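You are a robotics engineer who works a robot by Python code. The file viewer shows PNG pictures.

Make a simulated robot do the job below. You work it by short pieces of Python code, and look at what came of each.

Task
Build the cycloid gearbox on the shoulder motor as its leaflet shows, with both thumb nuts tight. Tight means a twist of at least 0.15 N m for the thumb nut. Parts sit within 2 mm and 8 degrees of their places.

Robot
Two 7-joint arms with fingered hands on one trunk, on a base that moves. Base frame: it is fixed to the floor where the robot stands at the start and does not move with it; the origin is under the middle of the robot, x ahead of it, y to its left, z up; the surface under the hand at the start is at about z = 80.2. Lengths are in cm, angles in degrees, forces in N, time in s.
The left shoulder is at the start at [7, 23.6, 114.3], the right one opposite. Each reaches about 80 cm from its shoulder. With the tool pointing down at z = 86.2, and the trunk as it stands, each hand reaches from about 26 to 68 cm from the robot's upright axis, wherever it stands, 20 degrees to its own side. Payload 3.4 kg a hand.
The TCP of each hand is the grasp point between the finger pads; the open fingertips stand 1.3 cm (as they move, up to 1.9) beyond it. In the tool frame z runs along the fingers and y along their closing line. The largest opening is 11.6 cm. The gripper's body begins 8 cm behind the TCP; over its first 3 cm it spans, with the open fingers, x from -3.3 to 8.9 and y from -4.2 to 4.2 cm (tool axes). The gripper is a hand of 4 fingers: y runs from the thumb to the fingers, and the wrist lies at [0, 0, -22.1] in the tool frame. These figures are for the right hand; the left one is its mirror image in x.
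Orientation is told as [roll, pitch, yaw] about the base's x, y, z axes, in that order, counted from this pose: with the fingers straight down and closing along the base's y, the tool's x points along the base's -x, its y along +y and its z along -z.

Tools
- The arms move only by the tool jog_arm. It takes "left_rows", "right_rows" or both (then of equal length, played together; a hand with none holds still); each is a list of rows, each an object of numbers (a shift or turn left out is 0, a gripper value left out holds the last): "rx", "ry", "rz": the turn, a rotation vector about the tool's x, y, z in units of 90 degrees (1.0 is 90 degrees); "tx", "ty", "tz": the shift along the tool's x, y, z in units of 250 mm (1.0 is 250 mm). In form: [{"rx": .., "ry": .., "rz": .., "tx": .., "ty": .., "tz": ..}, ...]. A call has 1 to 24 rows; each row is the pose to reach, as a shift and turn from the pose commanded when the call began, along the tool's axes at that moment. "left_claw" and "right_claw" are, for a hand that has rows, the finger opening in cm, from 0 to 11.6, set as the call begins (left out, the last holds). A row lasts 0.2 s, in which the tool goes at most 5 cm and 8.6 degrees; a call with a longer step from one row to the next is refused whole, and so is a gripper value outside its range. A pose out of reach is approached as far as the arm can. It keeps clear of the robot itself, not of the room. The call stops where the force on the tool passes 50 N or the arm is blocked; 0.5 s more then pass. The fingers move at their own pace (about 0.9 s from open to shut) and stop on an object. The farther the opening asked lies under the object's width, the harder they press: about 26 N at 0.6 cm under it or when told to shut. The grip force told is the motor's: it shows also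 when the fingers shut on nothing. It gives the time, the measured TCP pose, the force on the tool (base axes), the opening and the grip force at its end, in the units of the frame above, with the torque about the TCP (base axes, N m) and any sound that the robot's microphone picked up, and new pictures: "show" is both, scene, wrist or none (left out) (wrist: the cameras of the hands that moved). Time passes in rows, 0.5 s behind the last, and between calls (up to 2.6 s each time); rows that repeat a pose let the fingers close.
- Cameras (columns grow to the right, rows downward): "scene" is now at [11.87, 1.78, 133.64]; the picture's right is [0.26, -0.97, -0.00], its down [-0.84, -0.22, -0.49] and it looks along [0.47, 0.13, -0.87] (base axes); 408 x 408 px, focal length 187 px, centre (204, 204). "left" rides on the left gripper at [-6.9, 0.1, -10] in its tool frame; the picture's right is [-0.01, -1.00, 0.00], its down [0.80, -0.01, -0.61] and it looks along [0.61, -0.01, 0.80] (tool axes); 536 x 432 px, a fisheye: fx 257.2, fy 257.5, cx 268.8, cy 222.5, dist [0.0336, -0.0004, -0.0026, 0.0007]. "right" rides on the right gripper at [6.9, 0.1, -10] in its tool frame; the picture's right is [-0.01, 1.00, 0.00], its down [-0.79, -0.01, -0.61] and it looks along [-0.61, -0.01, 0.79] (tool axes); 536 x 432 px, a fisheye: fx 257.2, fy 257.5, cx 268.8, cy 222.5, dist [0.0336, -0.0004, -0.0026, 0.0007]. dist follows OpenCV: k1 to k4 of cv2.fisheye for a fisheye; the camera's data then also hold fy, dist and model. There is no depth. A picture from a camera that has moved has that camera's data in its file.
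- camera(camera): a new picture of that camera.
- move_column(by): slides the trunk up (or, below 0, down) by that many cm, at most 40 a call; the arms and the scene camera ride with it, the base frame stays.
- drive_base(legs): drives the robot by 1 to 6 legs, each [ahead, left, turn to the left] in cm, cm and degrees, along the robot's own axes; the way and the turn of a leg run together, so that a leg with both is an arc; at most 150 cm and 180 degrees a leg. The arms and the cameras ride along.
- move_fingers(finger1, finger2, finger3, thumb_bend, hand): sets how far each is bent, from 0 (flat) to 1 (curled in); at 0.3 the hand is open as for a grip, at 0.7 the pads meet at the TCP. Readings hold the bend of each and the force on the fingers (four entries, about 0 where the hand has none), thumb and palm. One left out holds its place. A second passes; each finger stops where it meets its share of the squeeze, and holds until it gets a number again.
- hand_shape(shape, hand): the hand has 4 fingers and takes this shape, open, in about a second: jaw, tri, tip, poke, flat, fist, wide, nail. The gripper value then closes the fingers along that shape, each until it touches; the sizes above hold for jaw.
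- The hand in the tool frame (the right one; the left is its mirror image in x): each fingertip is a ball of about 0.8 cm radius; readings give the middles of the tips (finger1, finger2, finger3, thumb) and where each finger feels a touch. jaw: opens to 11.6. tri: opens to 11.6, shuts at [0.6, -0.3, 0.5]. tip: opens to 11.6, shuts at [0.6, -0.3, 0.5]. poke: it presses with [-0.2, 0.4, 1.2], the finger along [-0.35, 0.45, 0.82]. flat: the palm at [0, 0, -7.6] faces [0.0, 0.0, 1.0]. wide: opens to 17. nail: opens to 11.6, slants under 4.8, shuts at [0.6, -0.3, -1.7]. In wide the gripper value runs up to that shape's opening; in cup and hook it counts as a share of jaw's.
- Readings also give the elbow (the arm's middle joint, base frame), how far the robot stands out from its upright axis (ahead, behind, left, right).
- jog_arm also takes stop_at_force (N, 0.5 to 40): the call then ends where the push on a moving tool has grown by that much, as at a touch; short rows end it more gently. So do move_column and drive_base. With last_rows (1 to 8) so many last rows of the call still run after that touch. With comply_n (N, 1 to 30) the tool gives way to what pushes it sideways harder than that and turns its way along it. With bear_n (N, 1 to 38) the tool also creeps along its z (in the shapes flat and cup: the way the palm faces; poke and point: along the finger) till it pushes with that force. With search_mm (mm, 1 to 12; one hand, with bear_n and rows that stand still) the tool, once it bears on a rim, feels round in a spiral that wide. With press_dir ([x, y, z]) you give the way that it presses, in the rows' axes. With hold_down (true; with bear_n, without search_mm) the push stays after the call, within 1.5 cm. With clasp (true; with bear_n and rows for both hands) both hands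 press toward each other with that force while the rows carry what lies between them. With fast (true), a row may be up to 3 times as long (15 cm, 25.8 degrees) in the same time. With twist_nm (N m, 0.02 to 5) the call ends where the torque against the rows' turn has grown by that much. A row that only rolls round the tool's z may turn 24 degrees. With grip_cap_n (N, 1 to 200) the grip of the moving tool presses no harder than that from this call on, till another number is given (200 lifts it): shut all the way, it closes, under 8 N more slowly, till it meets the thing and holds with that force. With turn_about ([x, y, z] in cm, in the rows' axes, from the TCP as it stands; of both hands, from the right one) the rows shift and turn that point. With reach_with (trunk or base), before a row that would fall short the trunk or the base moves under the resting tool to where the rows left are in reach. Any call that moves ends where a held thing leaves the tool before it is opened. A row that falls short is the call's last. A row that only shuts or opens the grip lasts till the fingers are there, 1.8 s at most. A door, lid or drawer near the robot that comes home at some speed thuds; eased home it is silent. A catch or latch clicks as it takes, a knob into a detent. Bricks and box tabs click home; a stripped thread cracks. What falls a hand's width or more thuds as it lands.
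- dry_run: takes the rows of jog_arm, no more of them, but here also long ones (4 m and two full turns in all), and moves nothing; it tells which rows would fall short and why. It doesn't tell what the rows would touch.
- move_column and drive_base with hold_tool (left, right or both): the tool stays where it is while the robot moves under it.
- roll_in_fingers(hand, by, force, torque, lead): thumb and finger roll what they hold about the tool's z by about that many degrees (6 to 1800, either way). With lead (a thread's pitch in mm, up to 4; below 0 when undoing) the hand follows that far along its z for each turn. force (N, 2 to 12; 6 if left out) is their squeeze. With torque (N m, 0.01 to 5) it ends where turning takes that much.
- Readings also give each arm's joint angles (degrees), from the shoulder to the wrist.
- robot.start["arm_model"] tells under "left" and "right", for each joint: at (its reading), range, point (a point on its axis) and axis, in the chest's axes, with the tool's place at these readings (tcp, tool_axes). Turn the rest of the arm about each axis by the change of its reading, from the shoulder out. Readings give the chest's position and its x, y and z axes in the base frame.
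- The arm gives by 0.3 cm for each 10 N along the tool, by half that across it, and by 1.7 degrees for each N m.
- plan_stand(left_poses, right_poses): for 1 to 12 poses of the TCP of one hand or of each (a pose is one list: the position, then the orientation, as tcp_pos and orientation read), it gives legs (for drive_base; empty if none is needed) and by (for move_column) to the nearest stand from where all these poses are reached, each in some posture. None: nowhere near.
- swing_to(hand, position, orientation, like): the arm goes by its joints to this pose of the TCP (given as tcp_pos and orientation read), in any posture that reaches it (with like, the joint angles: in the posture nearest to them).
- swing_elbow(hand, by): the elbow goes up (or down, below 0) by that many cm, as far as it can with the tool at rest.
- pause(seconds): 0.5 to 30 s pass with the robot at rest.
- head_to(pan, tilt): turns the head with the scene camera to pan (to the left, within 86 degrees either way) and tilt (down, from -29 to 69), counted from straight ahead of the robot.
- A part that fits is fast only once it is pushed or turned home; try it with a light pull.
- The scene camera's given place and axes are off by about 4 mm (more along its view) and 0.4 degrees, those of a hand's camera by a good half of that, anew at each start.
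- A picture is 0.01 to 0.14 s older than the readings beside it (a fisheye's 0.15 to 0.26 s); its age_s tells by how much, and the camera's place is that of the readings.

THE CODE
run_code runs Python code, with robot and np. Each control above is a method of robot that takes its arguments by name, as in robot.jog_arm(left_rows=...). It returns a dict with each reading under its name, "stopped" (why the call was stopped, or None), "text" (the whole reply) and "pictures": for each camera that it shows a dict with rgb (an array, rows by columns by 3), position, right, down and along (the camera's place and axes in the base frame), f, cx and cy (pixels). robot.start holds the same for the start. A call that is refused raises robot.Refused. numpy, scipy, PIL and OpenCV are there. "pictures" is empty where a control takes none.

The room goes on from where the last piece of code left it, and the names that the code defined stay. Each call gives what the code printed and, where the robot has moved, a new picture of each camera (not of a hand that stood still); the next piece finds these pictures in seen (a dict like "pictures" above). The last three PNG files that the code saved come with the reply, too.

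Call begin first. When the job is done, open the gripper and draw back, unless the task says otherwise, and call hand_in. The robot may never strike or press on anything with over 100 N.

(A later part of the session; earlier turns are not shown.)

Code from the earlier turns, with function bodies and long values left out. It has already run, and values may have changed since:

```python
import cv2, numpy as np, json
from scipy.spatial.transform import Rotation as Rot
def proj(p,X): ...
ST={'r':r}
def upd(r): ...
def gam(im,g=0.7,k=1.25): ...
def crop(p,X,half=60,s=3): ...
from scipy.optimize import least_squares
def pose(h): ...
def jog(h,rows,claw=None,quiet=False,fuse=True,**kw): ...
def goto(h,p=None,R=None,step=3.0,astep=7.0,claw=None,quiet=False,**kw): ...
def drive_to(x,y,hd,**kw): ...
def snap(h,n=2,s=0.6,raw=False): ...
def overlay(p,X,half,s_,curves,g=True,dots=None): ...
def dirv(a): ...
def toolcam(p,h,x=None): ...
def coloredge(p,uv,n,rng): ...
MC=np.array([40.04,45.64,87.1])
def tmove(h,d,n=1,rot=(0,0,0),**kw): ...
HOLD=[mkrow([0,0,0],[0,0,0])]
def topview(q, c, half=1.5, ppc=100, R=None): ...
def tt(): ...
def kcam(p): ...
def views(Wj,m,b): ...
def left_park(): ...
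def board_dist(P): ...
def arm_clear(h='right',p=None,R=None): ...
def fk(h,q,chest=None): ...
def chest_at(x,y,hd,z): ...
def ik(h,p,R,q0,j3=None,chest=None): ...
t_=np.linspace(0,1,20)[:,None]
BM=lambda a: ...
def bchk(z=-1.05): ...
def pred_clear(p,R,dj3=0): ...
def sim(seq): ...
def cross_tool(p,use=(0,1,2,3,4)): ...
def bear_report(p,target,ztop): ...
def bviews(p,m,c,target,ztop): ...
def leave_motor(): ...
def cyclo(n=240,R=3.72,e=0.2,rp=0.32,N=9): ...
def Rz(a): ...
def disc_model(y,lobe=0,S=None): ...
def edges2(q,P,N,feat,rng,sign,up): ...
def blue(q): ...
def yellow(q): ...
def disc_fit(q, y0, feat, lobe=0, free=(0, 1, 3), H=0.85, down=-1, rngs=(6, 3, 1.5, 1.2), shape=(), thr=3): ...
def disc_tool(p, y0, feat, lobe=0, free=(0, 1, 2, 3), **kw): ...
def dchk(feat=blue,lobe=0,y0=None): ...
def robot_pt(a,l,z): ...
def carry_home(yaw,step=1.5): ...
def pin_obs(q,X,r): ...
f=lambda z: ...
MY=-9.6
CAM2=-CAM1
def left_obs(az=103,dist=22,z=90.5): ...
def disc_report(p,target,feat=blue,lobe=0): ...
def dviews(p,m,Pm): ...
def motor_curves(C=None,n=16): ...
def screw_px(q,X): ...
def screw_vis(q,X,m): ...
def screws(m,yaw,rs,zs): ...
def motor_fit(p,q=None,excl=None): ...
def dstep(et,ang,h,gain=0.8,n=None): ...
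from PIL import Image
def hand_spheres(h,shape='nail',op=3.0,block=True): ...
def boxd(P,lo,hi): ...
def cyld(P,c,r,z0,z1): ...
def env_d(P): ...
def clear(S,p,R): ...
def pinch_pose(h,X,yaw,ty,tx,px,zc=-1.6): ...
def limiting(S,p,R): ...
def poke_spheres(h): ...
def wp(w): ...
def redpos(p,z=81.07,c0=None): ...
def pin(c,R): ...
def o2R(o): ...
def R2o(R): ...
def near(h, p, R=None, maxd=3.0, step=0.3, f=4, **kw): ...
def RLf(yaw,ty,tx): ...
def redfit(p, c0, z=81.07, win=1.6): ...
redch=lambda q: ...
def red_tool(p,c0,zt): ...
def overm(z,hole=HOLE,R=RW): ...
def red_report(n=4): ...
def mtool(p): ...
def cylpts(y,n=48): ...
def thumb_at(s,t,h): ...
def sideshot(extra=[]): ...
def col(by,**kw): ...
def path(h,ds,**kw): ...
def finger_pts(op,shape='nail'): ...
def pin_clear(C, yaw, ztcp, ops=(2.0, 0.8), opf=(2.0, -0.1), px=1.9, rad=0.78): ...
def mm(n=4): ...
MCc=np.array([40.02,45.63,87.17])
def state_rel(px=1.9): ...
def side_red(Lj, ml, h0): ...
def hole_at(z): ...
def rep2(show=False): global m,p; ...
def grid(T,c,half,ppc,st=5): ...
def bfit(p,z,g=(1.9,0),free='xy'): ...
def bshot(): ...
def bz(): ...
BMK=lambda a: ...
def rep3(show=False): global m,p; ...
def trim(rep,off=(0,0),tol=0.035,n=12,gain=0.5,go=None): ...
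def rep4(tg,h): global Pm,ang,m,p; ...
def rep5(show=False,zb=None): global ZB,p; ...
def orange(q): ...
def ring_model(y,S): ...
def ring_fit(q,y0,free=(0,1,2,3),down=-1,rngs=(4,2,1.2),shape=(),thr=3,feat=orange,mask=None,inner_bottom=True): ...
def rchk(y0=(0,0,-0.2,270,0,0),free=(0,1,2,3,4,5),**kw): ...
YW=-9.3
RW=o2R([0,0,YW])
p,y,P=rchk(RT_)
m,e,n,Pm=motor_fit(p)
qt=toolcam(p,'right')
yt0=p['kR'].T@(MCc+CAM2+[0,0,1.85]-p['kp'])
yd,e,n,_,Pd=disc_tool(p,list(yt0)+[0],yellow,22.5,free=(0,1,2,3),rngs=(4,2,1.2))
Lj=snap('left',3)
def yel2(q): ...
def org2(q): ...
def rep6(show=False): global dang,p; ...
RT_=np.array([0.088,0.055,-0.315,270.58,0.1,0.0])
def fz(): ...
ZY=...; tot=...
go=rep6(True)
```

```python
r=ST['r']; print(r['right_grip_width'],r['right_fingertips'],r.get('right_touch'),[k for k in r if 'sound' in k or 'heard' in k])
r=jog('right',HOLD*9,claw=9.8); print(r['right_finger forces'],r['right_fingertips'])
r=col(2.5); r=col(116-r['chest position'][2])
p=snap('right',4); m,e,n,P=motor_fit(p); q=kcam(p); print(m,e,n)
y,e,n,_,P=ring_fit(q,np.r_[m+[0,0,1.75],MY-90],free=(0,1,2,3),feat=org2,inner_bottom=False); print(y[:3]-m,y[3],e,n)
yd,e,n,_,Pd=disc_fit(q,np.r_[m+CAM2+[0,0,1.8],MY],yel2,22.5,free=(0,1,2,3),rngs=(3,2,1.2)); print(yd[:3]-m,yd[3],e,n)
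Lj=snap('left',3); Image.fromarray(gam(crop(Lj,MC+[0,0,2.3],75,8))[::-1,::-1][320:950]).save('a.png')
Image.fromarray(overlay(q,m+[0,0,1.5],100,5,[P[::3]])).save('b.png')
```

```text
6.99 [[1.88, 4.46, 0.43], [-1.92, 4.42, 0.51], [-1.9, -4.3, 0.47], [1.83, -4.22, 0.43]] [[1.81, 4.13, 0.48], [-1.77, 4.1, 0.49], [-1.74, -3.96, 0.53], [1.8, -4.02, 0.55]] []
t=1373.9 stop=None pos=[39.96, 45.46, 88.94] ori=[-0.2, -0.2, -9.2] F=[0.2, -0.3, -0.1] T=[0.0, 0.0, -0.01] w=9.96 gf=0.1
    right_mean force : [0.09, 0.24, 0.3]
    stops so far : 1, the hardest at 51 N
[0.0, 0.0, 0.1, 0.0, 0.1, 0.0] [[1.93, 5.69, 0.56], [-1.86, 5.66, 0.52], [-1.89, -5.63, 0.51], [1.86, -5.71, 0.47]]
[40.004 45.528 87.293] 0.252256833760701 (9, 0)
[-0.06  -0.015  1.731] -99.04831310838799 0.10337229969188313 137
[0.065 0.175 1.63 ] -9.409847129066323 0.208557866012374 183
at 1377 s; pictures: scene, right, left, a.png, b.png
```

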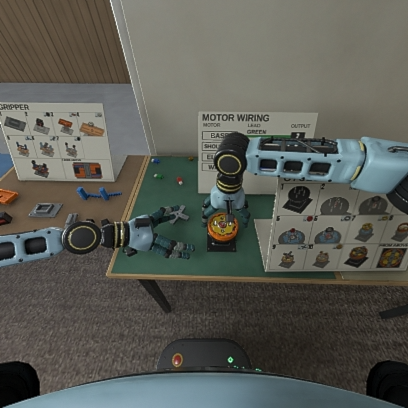

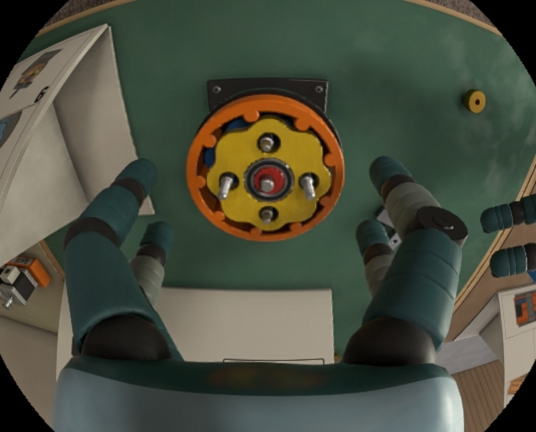

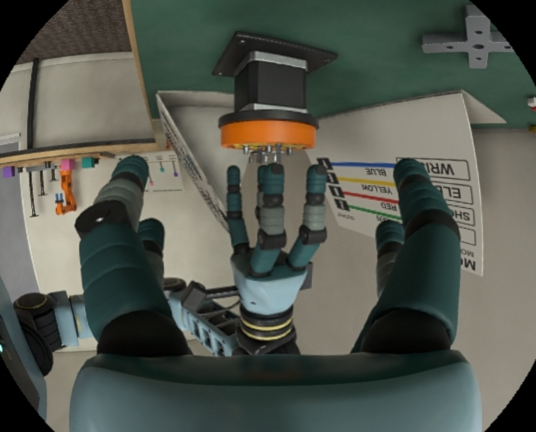

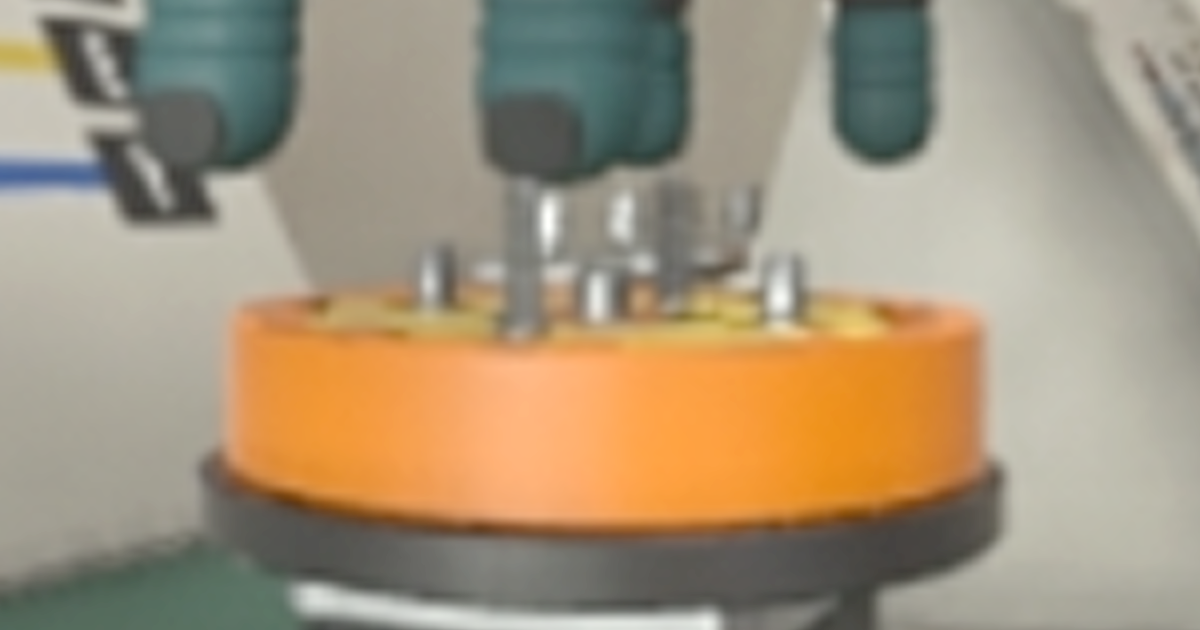

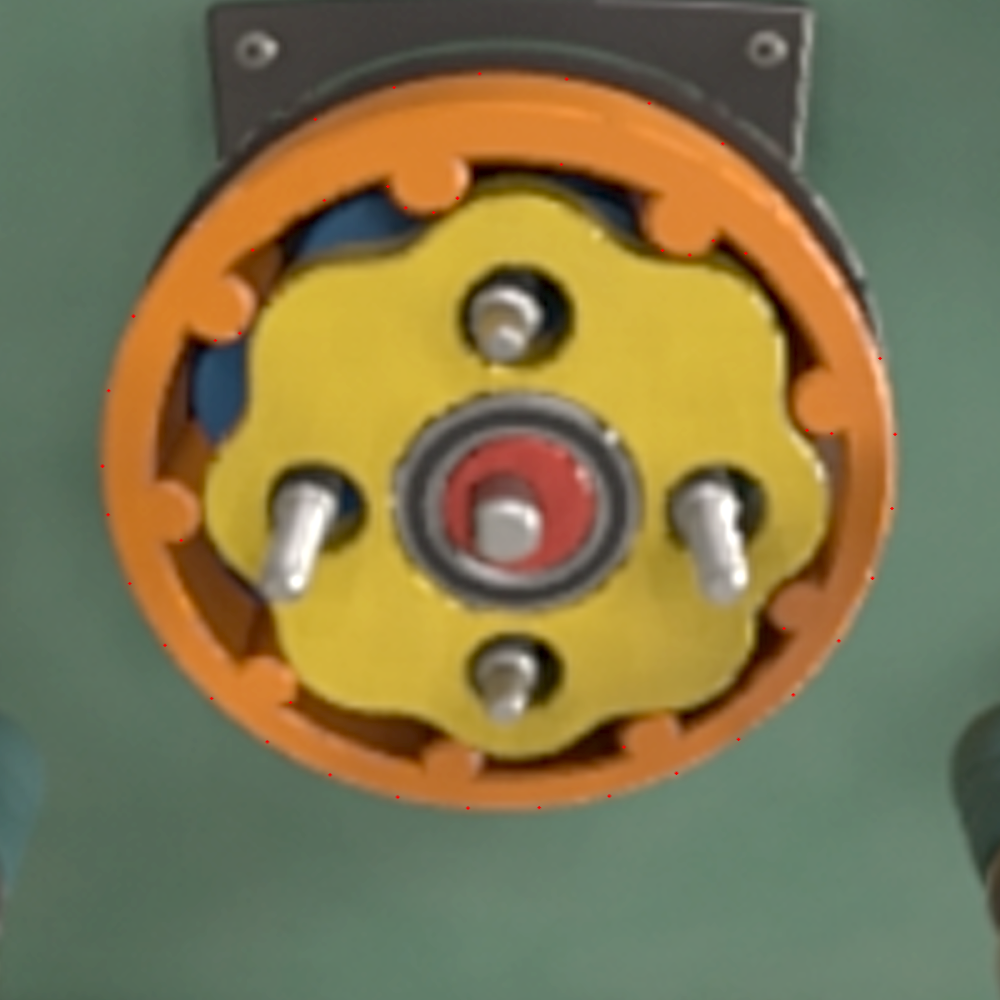

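```python
tmove('right',[0,0,-4],n=3,quiet=True); left_park()
r=upd(robot.hand_shape(shape='nail',hand='right')); jog('right',HOLD*5,claw=2.2,grip_cap_n=3,quiet=True)
CXW=np.array([52.15,59.4,80.9])
goto('right',[CXW[0],CXW[1],95],[0,0,-34.3],quiet=True)
goto('right',[CXW[0],CXW[1],83.5],[0,0,-34.3],step=2,quiet=True); arm_clear('right')
p=snap('right',4); y,e=cross_tool(p); print(y,e); q=kcam(p)
Image.fromarray(gam(topview(q,y[:3],5,100,R=Rz(y[3])))).save('a.png')
```

```text
t=1387.5 stop=None pos=[52.0, 58.93, 95.33] ori=[0.1, -0.1, -33.8] F=[0.8, -0.4, -1.0] T=[-0.01, 0.01, 0.03] w=2.26 gf=0.0
    right hand out of reach, approached as far as the arm can : row 7 (row 7: joint 2 at its end (1 is at the shoulder); short by 0.6 cm and 1.0 degrees)
    stops so far : 1, the hardest at 51 N
Traceback (most recent call last):
  File "code182", line 4, in <module>
    goto('right',[CXW[0],CXW[1],95],[0,0,-34.3],quiet=True)
    ~~~~^^^^^^^^^^^^^^^^^^^^^^^^^^^^^^^^^^^^^^^^^^^^^^^^^^^
  File "code20", line 38, in goto
    if 'stop_at_force' not in kw and 'twist_nm' not in kw: raise RuntimeError('move fell short or stopped')
                                                           ^^^^^^^^^^^^^^^^^^^^^^^^^^^^^^^^^^^^^^^^^^^^^^^^
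RuntimeError: move fell short or stopped
at 1388 s; pictures: scene, right, left
```

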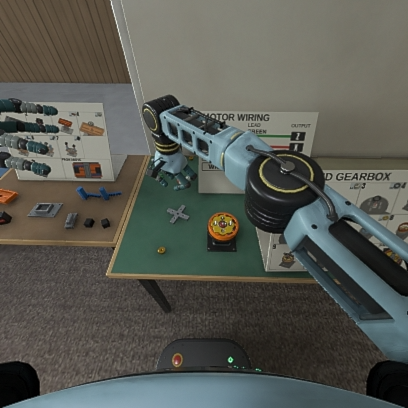

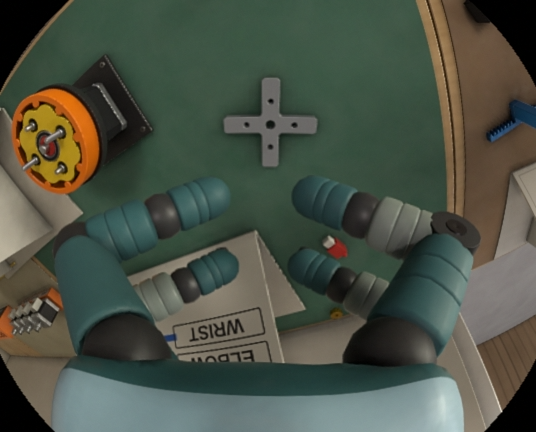

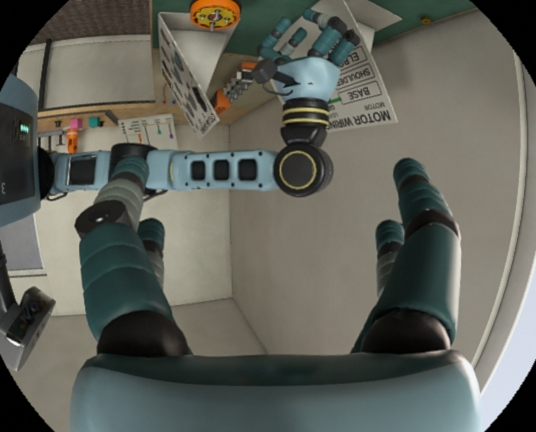

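```python
print(ST['r']['right_joint angles'])
q0=np.array(ST['r']['right_joint angles'])
for b in[(-3.6,57.7),(-2,61),(-1,62),(-3,62)]:
    ch=chest_at(b[0],b[1],-7.5,116); o_=[]
    for pp,yw in(([52.15,59.4,79.8],-34.3),([40,45.6,88.5],-9.6)):
        qq,e=ik('right',np.array(pp),o2R([0,0,yw]),q0,q0[2],ch); pts=fk('right',qq,ch)[2]
        o_.append((qq.round(0).tolist(),round(e,2),board_dist(pts[5]+(pts[3]-pts[5])*t_)['gear'],board_dist(pts[1]+(pts[3]-pts[1])*t_)['gear']))
    print(b,o_)
```

```text
[93.8, -22.3, -97.5, 23.0, 99.5, -89.4, -19.3]
(-3.6, 57.7) [([75.0, -23.0, -97.0, 19.0, 86.0, -75.0, -20.0], np.float64(1.02), 17.3, 19.2), ([88.0, 28.0, -98.0, 99.0, 87.0, -82.0, -16.0], np.float64(0.0), 10.0, 17.8)]
(-2, 61) [([76.0, -14.0, -98.0, 33.0, 86.0, -76.0, -15.0], np.float64(0.0), 15.6, 16.5), ([88.0, 35.0, -98.0, 106.0, 86.0, -82.0, -17.0], np.float64(0.0), 10.2, 18.1)]
(-1, 62) [([76.0, -7.0, -98.0, 44.0, 85.0, -76.0, -10.0], np.float64(0.0), 13.7, 14.4), ([88.0, 38.0, -98.0, 109.0, 86.0, -82.0, -17.0], np.float64(0.0), 10.1, 18.0)]
(-3, 62) [([76.0, -15.0, -98.0, 27.0, 87.0, -76.0, -19.0], np.float64(0.0), 17.3, 18.5), ([88.0, 36.0, -98.0, 104.0, 87.0, -82.0, -20.0], np.float64(0.0), 10.6, 19.2)]
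at 1388 s; pictures: none, as the robot has not moved
```

```python
drive_to(-1,62,-7.8,hold_tool='right')
goto('right',[CXW[0],CXW[1],93],[0,0,-34.3],quiet=True)
goto('right',[CXW[0],CXW[1],83.0],[0,0,-34.3],step=2,quiet=True); arm_clear('right'); print(ST['r']['right_joint angles'])
p=snap('right',4); y,e=cross_tool(p); print(y,e); q=kcam(p)
Image.fromarray(gam(topview(q,y[:3],5,100,R=Rz(y[3])))).save('a.png')
```

```text
base [-1.16, 62.05, -8.4] None
   elbow [ 29.42  39.76 112.13] forearm axis {'gear': 14.3, 'wiring': 23.3} hand axis {'gear': 28.9, 'wiring': 17.1} hand surface {'gear': 25.1, 'wiring': 11.0}
[83.6, -6.3, -102.8, 48.6, 93.1, -76.4, -8.5]
[ 51.972  59.264  80.85  -39.835] 6.288947684752543
at 1392 s; pictures: scene, right, left, a.png
```

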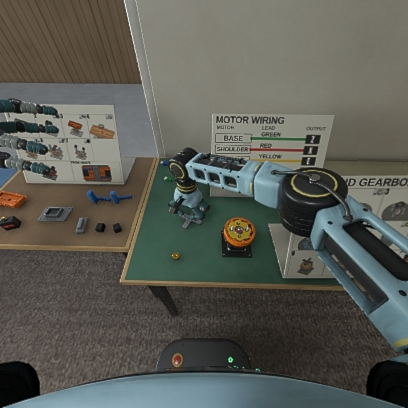

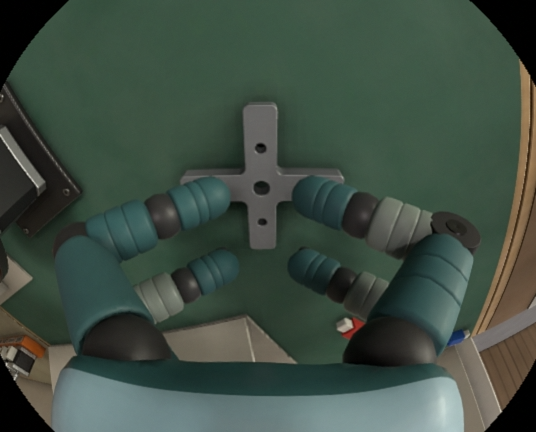

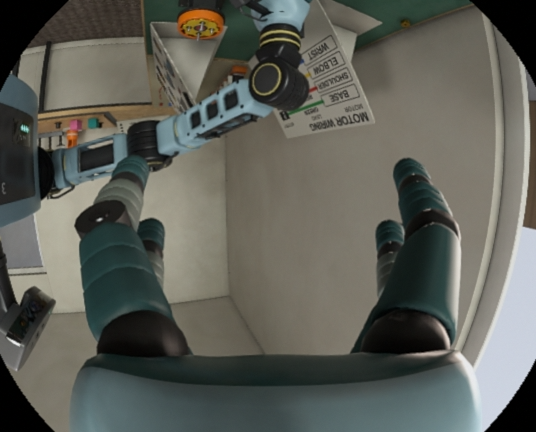

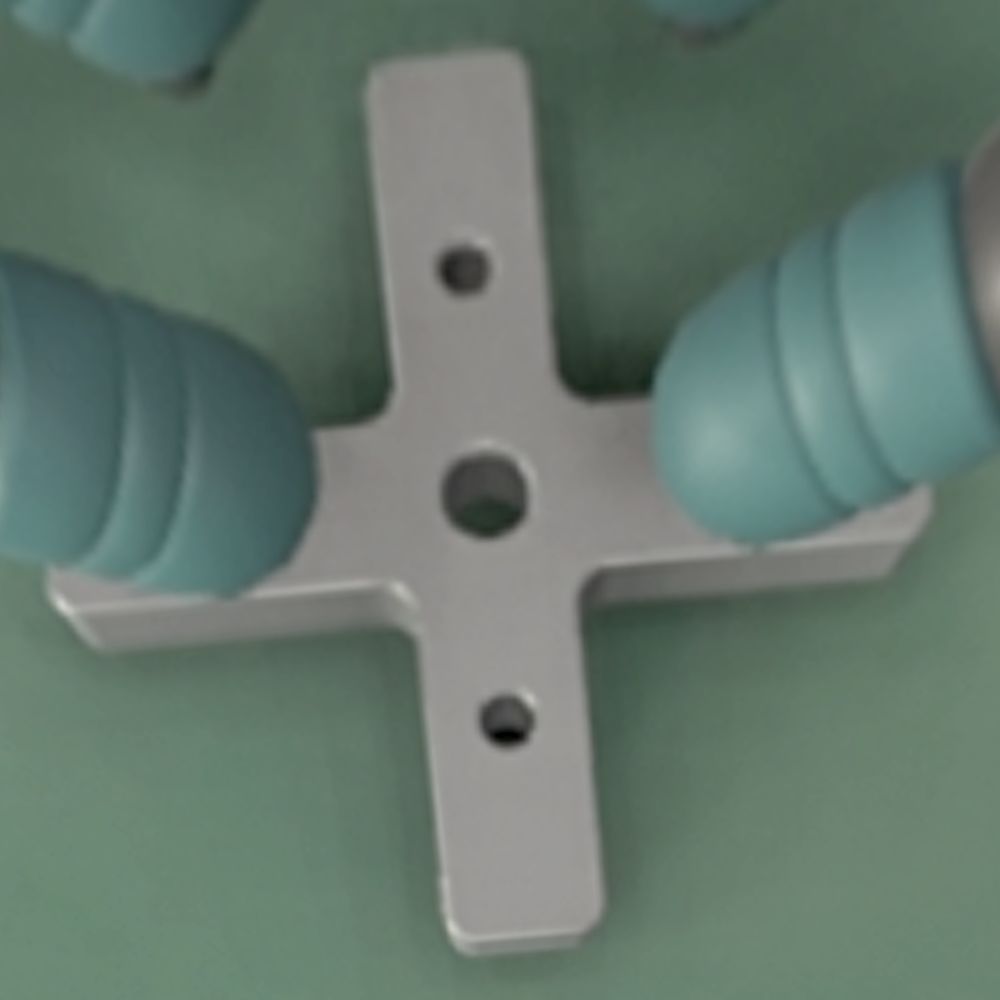

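```python
CS=dict(L=4.42,W=0.79,H=0.63,rh=0.27,rc=0.45,ph=2.25)
def cross_model(y,S):
    Ps=[];Ns=[];K=[]
    for i in range(4):
        a,b=dirv(90*i),dirv(90*i+90)
        for sg in(1,-1):
            for w in np.linspace(0.3,0.92,9): Ps.append(w*S['L']*a+sg*S['W']*b); Ns.append(sg*b); K.append(0)
        for w in np.linspace(-0.55,0.55,5): Ps.append(S['L']*a+w*S['W']*b); Ns.append(a); K.append(0)
        for t in range(0,360,30): Ps.append(S['ph']*a+S['rh']*dirv(t)); Ns.append(-dirv(t)); K.append(1)
    for t in range(0,360,20): Ps.append(S['rc']*dirv(t)); Ns.append(-dirv(t)); K.append(2)
    R=Rz(y[3]) if len(y)<6 else Rot.from_rotvec(np.radians([y[4],y[5],0])).as_matrix()@Rz(y[3])
    return np.array(Ps)@R.T+y[:3],np.array(Ns)@R.T,np.array(K),R
def fingers_hide(q,P,op=None):
    # true where a finger lies between the camera and the point (tool frame)
    ft=np.array(ST['r']['right_fingertips']); hid=np.zeros(len(P),bool); c=q['position']; V=P-c; Lv=np.linalg.norm(V,axis=1); V=V/Lv[:,None]
    for f in ft:
        F=finger_pts(2*(abs(f[1])-0.8),'nail' if f[2]<-0.6 else 'jaw')
        for a in F[::2]:
            s=np.array([f[0],np.sign(f[1])*a[0],a[1]])-c; al=V@s; hid|=(np.linalg.norm(s-al[:,None]*V,axis=1)<0.95)&(al<Lv+0.8)
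    return hid
def cross_fit(q,y0,free=(0,1,2,3),rngs=(4,2,1.2),shape=(),thr=3,holes=True):
    y=np.array(y0,float); free=list(free); S=dict(CS); shape=list(shape)
    for rng in rngs:
        P,N,K,R=cross_model(y,S); v=q['position']-P; v/=np.linalg.norm(v,axis=1)[:,None]; face=(N*v).sum(1)
        bot=(face>0)[:,None]*np.array([0,0,1.]); use=((face<-0.02)|((face>0.02)&(K==0)))&(holes|(K==0)); Q=P+bot*S['H']; use&=~fingers_hide(q,Q)
        uv=proj(q,Q); T=proj(q,Q+0.01*np.cross([0,0,1],N))-uv; n=np.stack([T[:,1],-T[:,0]],1); n/=np.linalg.norm(n,axis=1)[:,None]
        e,st=coloredge(q,uv,n,rng); ok=use&(st>thr)
        def f(z):
            w=y.copy(); w[free]=z[:len(free)]; S2=dict(S); S2.update(zip(shape,z[len(free):])); P,_,_,R=cross_model(w,S2); return ((proj(q,P+bot@R.T*S2['H'])-e)*n).sum(1)[ok]
        s=least_squares(f,np.r_[y[free],[S[k] for k in shape]],loss='cauchy',f_scale=0.4); y[free]=s.x[:len(free)]; S.update(zip(shape,s.x[len(free):]))
    P,_,_,R=cross_model(y,S); return y,np.median(np.abs(s.fun)),ok.sum(),S,(P+bot@R.T*S['H'])[ok]
qt=toolcam(p,'right'); c0=p['kR'].T@(np.array([52.12,59.35,80.85])-p['kp'])
y,e,n,S_c,P=cross_fit(qt,np.r_[c0,0],free=(0,1,3),shape=('L','W','H','rh','rc','ph')); print(c0,y,e,n,S_c)
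Image.fromarray(overlay(qt,y[:3]+[0.6,0,0],100,5,[P])).save('a.png')
```

```text
[-0.05  -0.133  2.269] [-0.102 -0.144  2.269  0.039] 0.12346353966179961 84 {'L': np.float64(4.324046834821452), 'W': np.float64(0.8089673459952432), 'H': np.float64(0.9611343991128433), 'rh': np.float64(0.3120349286429681), 'rc': np.float64(0.4829101131545897), 'ph': np.float64(2.275180336763212)}
at 1392 s; pictures: a.png
```

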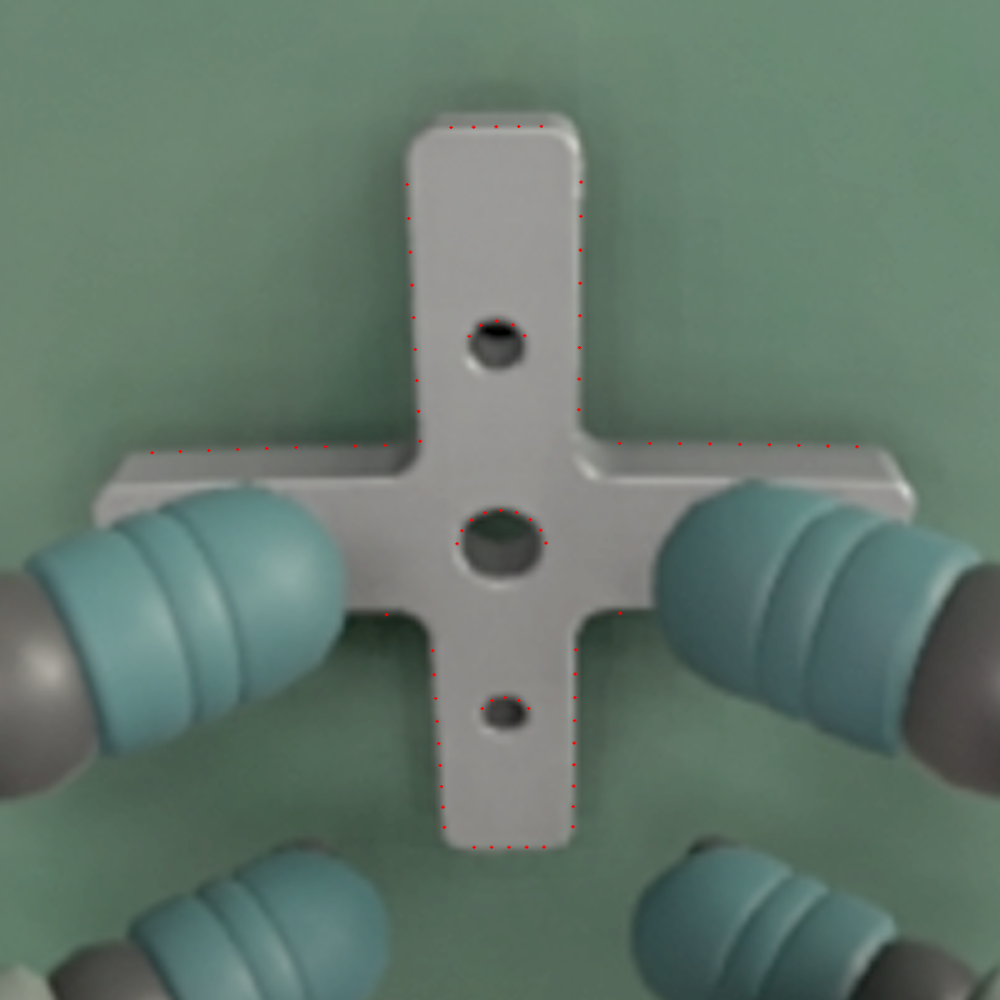

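```python
CS.update(L=4.36,W=0.8,H=0.72,rh=0.29,rc=0.47,ph=2.255)
tmove('right',[y[0]+0.02,y[1],p['kp'][2]-80.4],n=5,quiet=True,fuse=False)
p=snap('right',4); qt=toolcam(p,'right'); y,e,n,S_c,P=cross_fit(qt,[0,0,p['kp'][2]-80.95,0],free=(0,1,2,3),rngs=(3,1.5,1.0)); print(y,e,n,p['kp'],ST['r']['right_finger forces'])
assert np.hypot(y[0],y[1])<0.4
tmove('right',[y[0],y[1],0],quiet=True,fuse=False)
col(-0.5); print(ST['r']['right_tcp_pos'],ST['r']['right_finger forces'])
p=snap('right',4); qt=toolcam(p,'right'); y,e,n,S_c,P=cross_fit(qt,[0,0,y[2]-0.5,0],free=(0,1,2,3),rngs=(3,1.5,1.0)); print(y,e,n,p['kp'])
Image.fromarray(overlay(qt,y[:3]+[0.6,0,0],125,4,[P])).save('a.png')
```

```text
[ 0.171 -0.005 -0.714  0.179] 0.19964986153175784 73 [52.141 59.323 80.4  ] [0.0, 0.1, 0.0, 0.0, 0.0, 0.0]
[52.16, 59.47, 79.87] [0.0, 0.0, 0.0, 0.0, 0.0, 0.1]
[-0.072  0.014 -1.288  0.207] 0.1703917594132226 85 [52.054 59.434 79.889]
at 1396 s; pictures: scene, right, left, a.png
```

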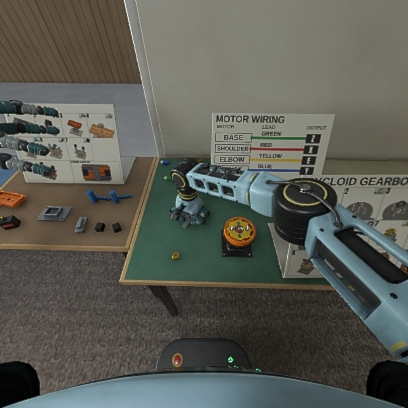

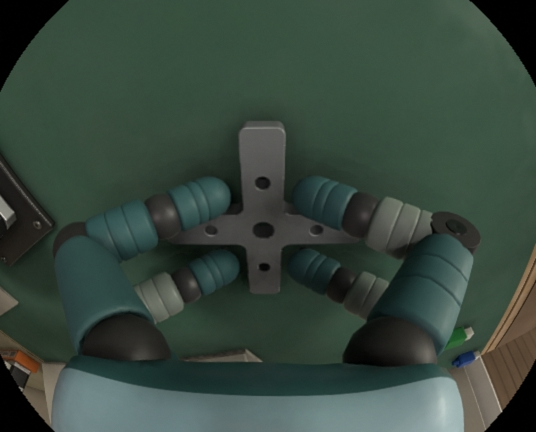

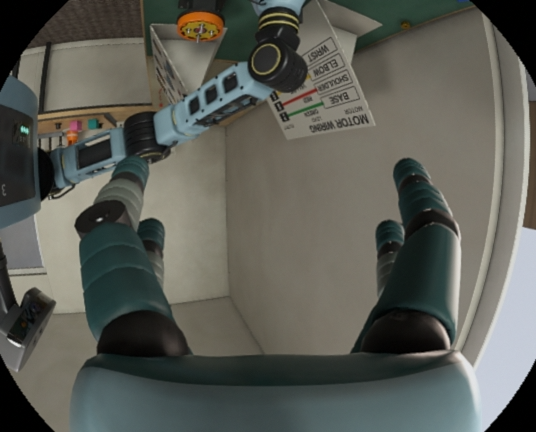

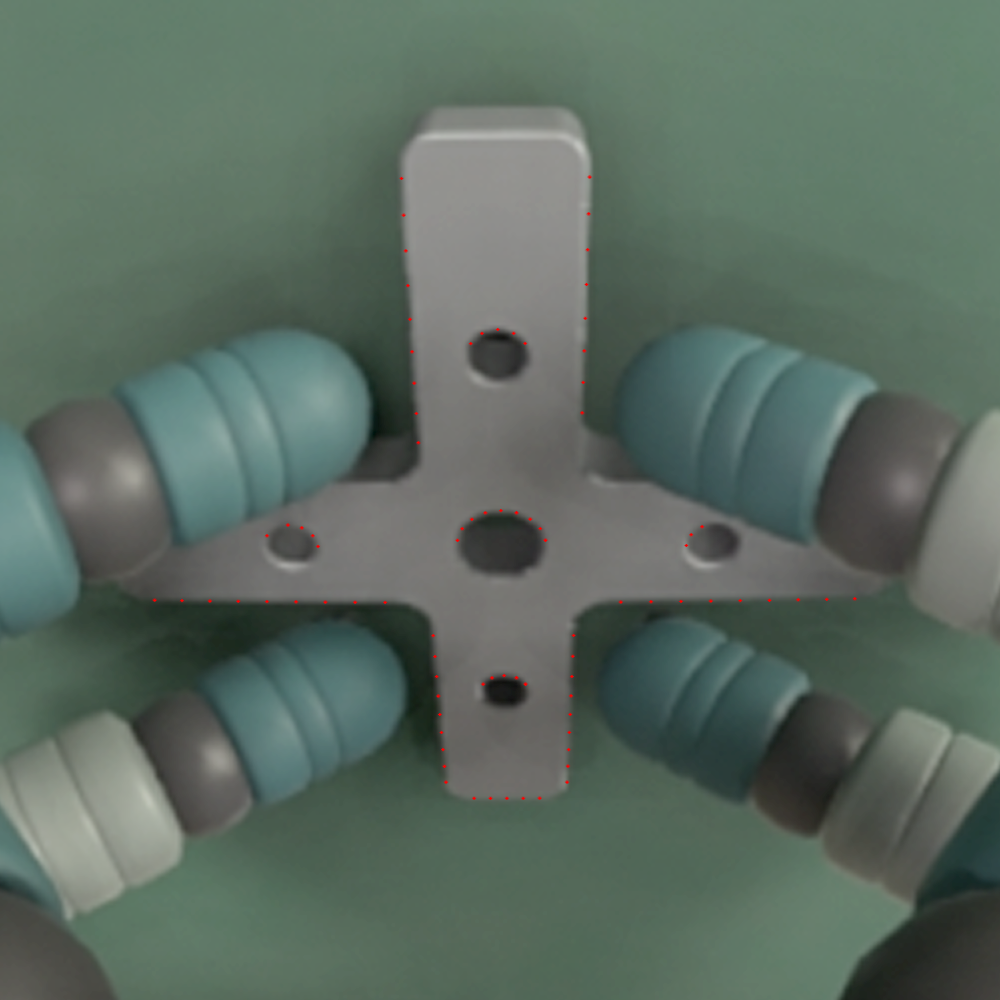

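```python
r=jog('right',HOLD*12,claw=0,grip_cap_n=3); print(r['right_finger forces'],r['right_fingertips'])
def cchk(y0,free=(0,1,2,3,4,5),**kw):
    p=snap('right',4); qt=toolcam(p,'right'); y,e,n,S_,P=cross_fit(qt,y0,free=free,rngs=(3,1.5,1.0),**kw); print('   cross',y,round(e,2),n,ST['r']['right_finger forces']); return p,y,P,S_
p,y,P,_=cchk([0,0,-1.25,0,0,0]); col(0.4); tt(); p,y,P,_=cchk(y); col(0.6); tt(); p,y,P,_=cchk(y)
Image.fromarray(overlay(toolcam(p,'right'),y[:3]+[0.6,0,0],125,4,[P])).save('a.png')
```

```text
t=1399.5 stop=None pos=[52.06, 59.47, 79.92] ori=[0.1, -0.3, -34.4] F=[0.0, 0.3, 2.7] T=[-0.02, 0.05, -0.02] w=0.99 gf=3.4
    right_mean force : [0.16, 0.39, 1.71]
    right_touch : [[1.91, 0.82, -1.28], [-1.93, 0.85, -1.25], [-1.89, -0.79, -1.36], [1.82, -0.85, -1.26]]
    stops so far : 1, the hardest at 51 N
[0.8, 0.7, 0.7, 0.0, 1.2, 0.0] [[1.93, 1.22, -1.92], [-1.88, 1.23, -1.86], [-1.87, -1.22, -1.89], [1.86, -1.38, -1.77]]
   cross [ 0.012 -0.015 -1.293 -0.04   0.173 -0.077] 0.2 57 [0.9, 0.7, 0.6, 0.1, 1.2, 0.1]
column stopped: the held thing left the tool; the commanded pose is now the measured one
   1401.2 [0.2, 0.0, 0.1, 0.0, 0.0, 0.0] None 0.34
   cross [-0.165  0.061 -0.955 -0.965 -0.061 -2.898] 0.06 21 [4.5, 0.1, 0.0, 0.0, 5.1, 0.0]
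column stopped: the held thing left the tool; the commanded pose is now the measured one
   1402.8 [0.0, 0.0, 0.1, 0.0, 0.0, 0.0] None 0.03
   cross [  0.124  -0.004  -1.144  -0.786   3.953 -13.586] 0.22 24 [0.1, 0.0, 0.0, 0.0, 0.0, 0.0]
at 1403 s; pictures: scene, right, left, a.png
```

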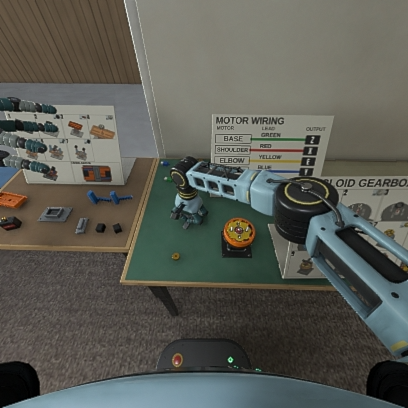

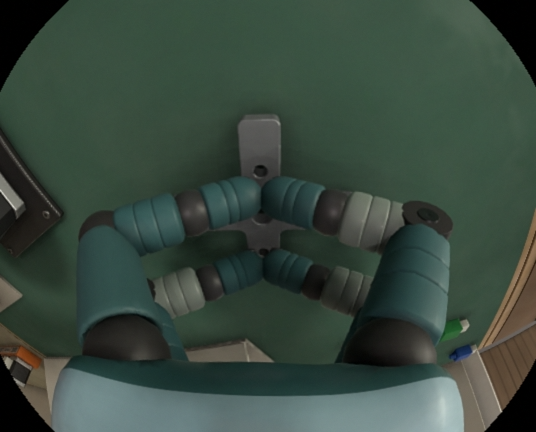

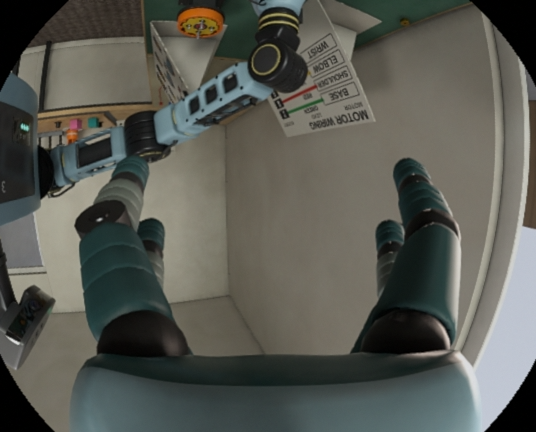

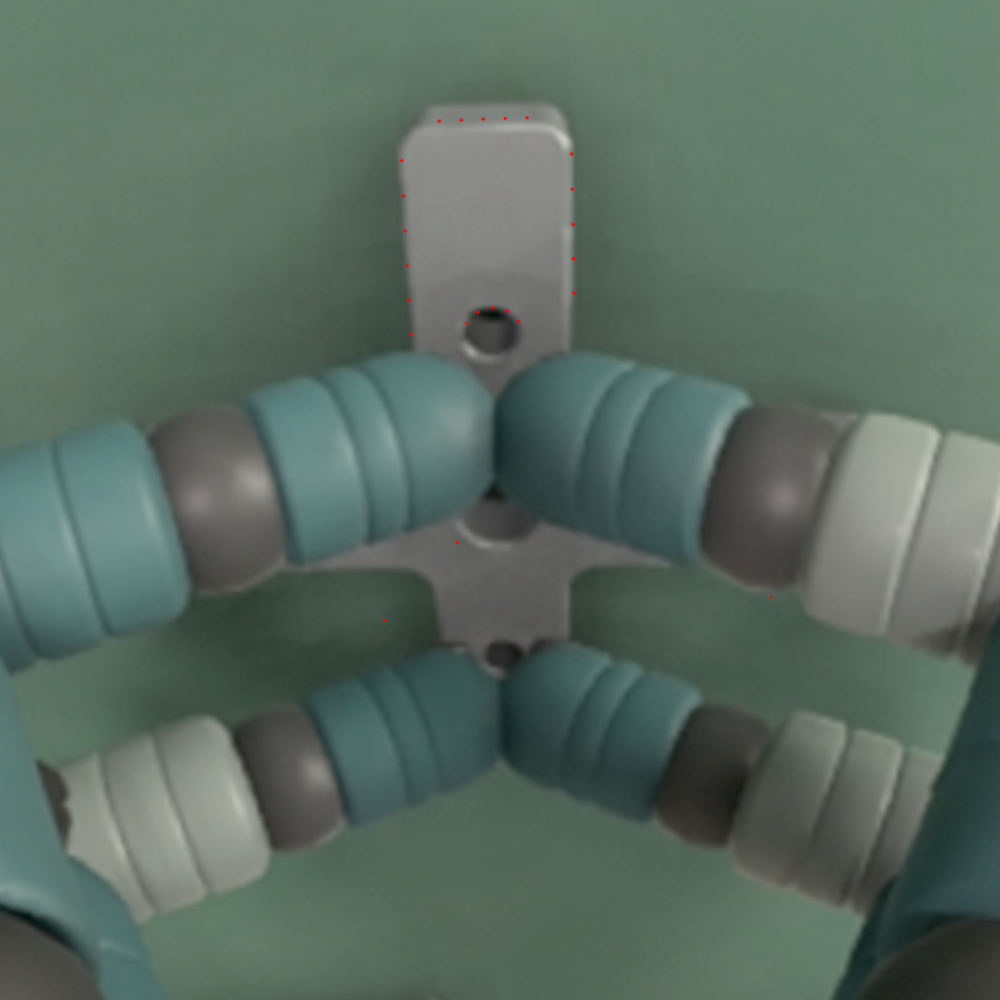

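```python
def touch(n=10,b=2):
    r=jog('right',HOLD*n,bear_n=b,quiet=True); z=np.mean([upd(robot.pause(seconds=0.5))['right_tcp_pos'][2] for i in range(2)]); print('touch z %.2f'%z,ST['r']['right_finger forces'],ST['r'].get('right_touch'),ST['r']['right_mean force']); return z
z1=touch(); tmove('right',[0,0,-0.4],n=2,quiet=True)
jog('right',HOLD*6,claw=2.2,quiet=True)
z2=touch(14); print(z1-z2)
p,y,P,_=cchk([0,0,-1.7,0],free=(0,1,2,3))
Image.fromarray(overlay(toolcam(p,'right'),y[:3]+[0.6,0,0],125,4,[P])).save('a.png')
```

```text
touch z 80.14 [0.0, 0.0, 0.0, 0.0, 0.1, 0.0] None [-0.04, 0.12, 1.44]
touch z 79.59 [0.0, 0.0, 0.0, 0.0, 0.0, 0.0] None [-0.17, 0.13, 0.29]
0.5450000000000017
   cross [-0.011  0.059 -1.813 -0.562] 0.15 40 [0.0, 0.0, 0.0, 0.1, 0.0, 0.0]
at 1414 s; pictures: scene, right, a.png
```

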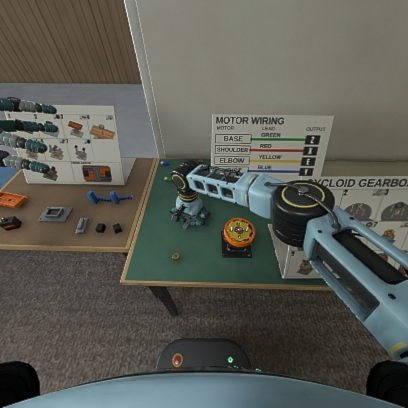

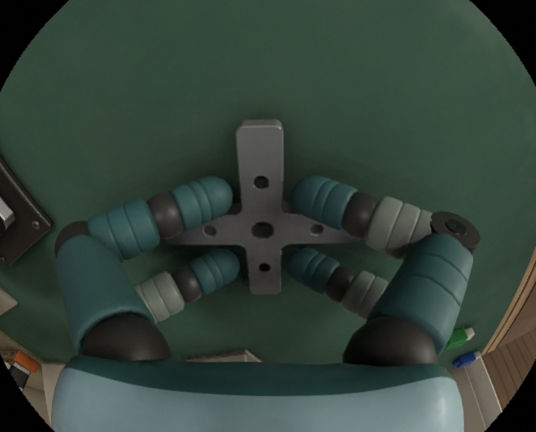

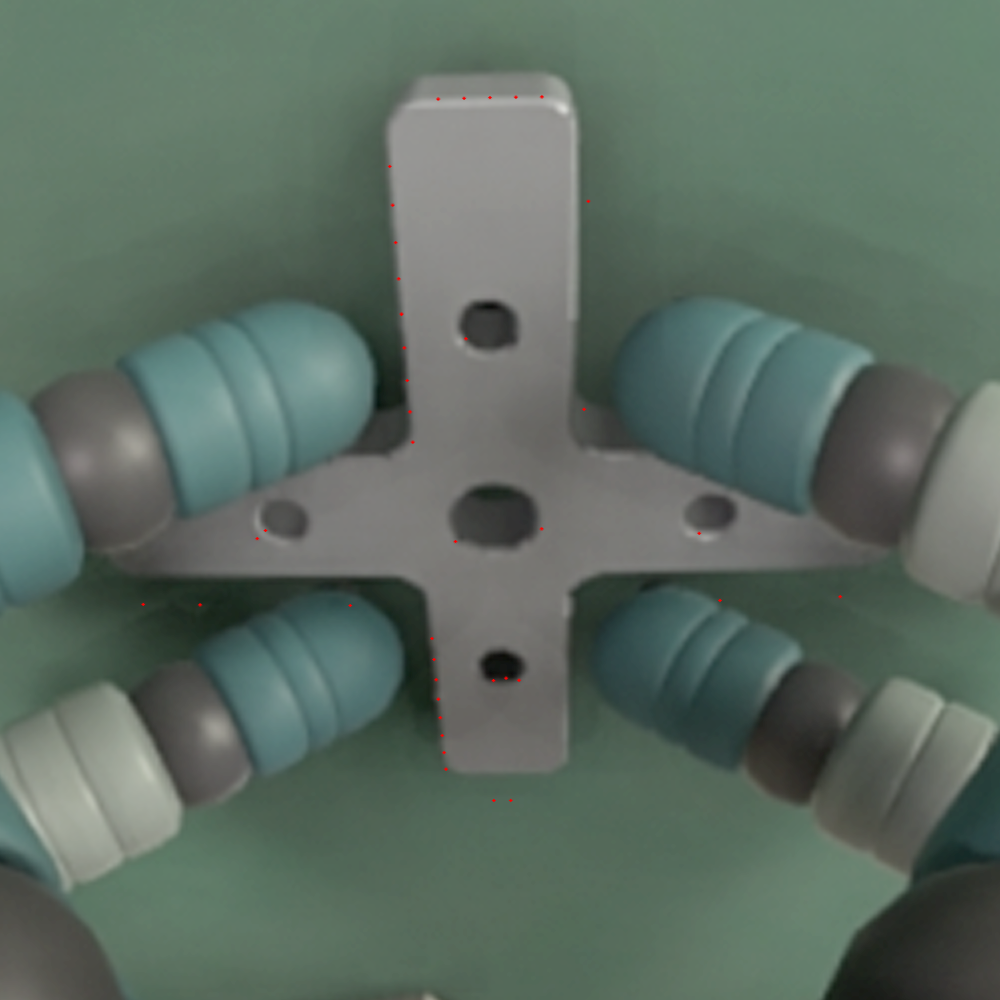

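```python
tmove('right',[0,0,-5],n=5,quiet=True)
r=upd(robot.hand_shape(shape='jaw',hand='right')); jog('right',HOLD*6,claw=2.6,quiet=True)
goto('right',[pose('right')[0][0],pose('right')[0][1],82.1],step=0.8,quiet=True)
p=snap('right',4); qt=toolcam(p,'right'); y,e,n,S_c,P=cross_fit(qt,[0,-0.05,p['kp'][2]-81.05,0],free=(0,1,2,3),rngs=(6,3,1.5,1.0)); print(y,e,n,p['kp'])
Image.fromarray(overlay(qt,y[:3]+[0.6,0,0],125,4,[P])).save('a.png')
```

```text
[-0.137  0.082  1.167 -0.589] 0.19591763208230256 90 [52.106 59.446 82.097]
at 1421 s; pictures: scene, right, a.png
```

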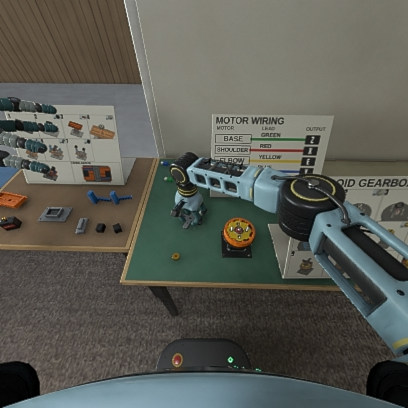

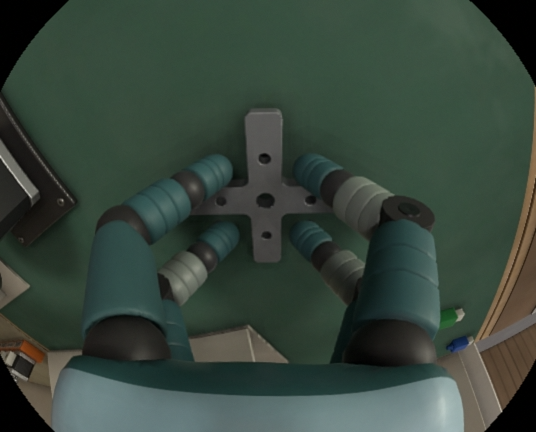

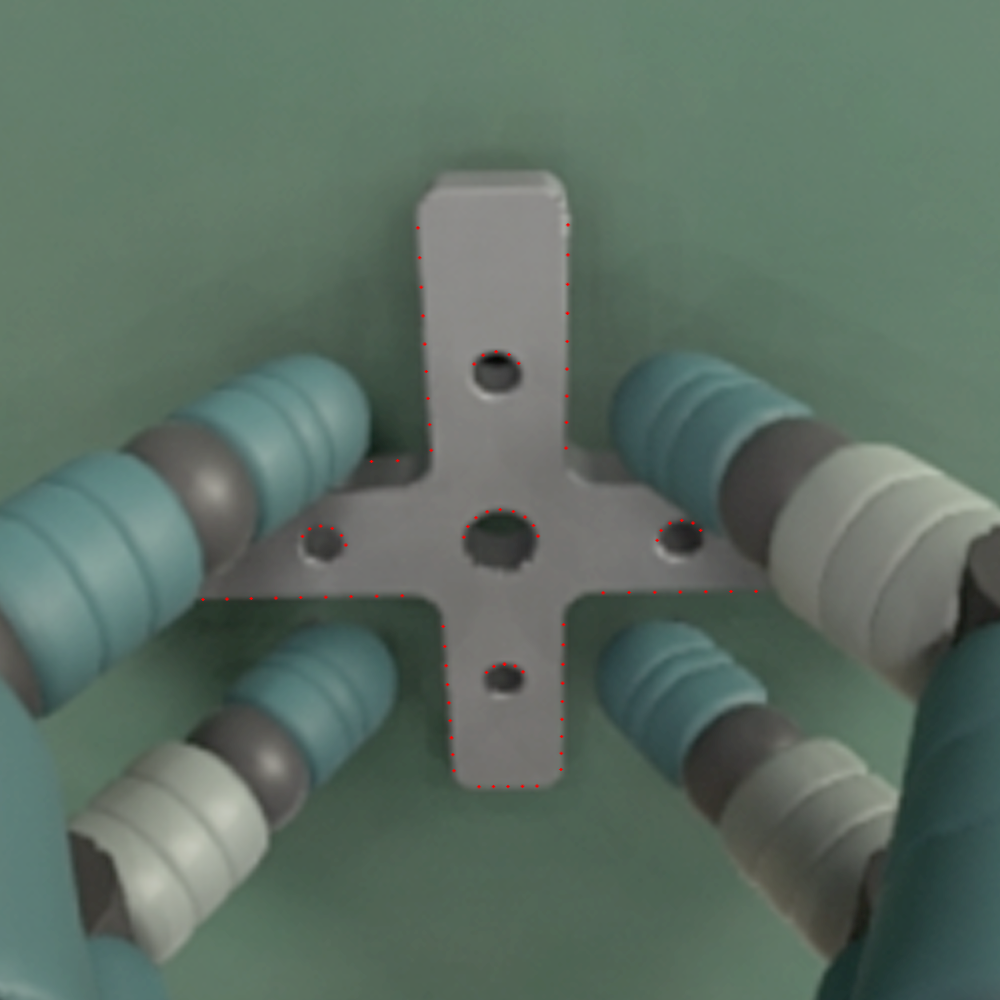

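```python
tmove('right',[y[0],y[1],0.4],n=2,rot=(0,0,y[3]),quiet=True,fuse=False)
r=jog('right',HOLD*8,bear_n=2.5); print(r['right_finger forces'])
r=jog('right',HOLD*12,claw=0,grip_cap_n=3,bear_n=2.5); print(r['right_finger forces'],r['right_fingertips'])
p,y,P,_=cchk([0,0,0.55,0,0,0]); col(0.4); tt(); p,y,P,_=cchk(y)
Image.fromarray(overlay(toolcam(p,'right'),y[:3]+[0.6,0,0],125,4,[P])).save('a.png')
```

```text
t=1423.9 stop=None pos=[52.22, 59.35, 81.64] ori=[0.0, -0.2, -33.8] F=[-0.4, 0.3, 2.2] T=[0.0, 0.07, -0.04] w=2.67 gf=0.2
    right_mean force : [-0.46, 0.03, 1.82]
    right_touch : [None, [-1.56, 2.23, 1.38], [-1.72, -2.3, 1.4], [1.77, -2.37, 1.4]]
    stops so far : 1, the hardest at 51 N
[0.4, 0.4, 0.6, 0.1, 1.2, 0.1]
t=1426.5 stop=None pos=[52.24, 59.35, 81.66] ori=[0.1, -0.3, -33.8] F=[-0.1, 0.5, 2.6] T=[-0.07, -0.03, -0.03] w=1.44 gf=2.8
    right_mean force : [-0.31, -0.25, 3.11]
    right_touch : [[1.85, 0.76, 0.62], [-1.8, 0.96, 0.82], [-1.8, -1.14, 0.75], [1.95, -0.81, 0.43]]
    stops so far : 1, the hardest at 51 N
[2.6, 3.5, 4.2, 0.0, 2.2, 0.0] [[1.9, 1.34, 0.47], [-1.88, 1.44, 0.46], [-1.91, -1.43, 0.49], [1.87, -1.52, 0.4]]
   cross [-0.034 -0.041  0.774 -0.301  0.068 -0.963] 0.19 61 [2.6, 3.5, 4.1, 0.0, 2.2, 0.0]
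   1427.9 [2.4, 2.5, 2.7, 0.0, 2.3, 0.0] [[1.93, 0.71, 0.57], [-1.88, 0.8, 0.56], [-1.91, -0.82, 0.5], [1.88, -0.81, 0.51]] 1.44
   cross [-0.038 -0.037  0.782 -0.325  0.542 -0.826] 0.2 61 [2.5, 2.5, 2.7, 0.0, 2.4, 0.1]
at 1428 s; pictures: scene, right, left, a.png
```

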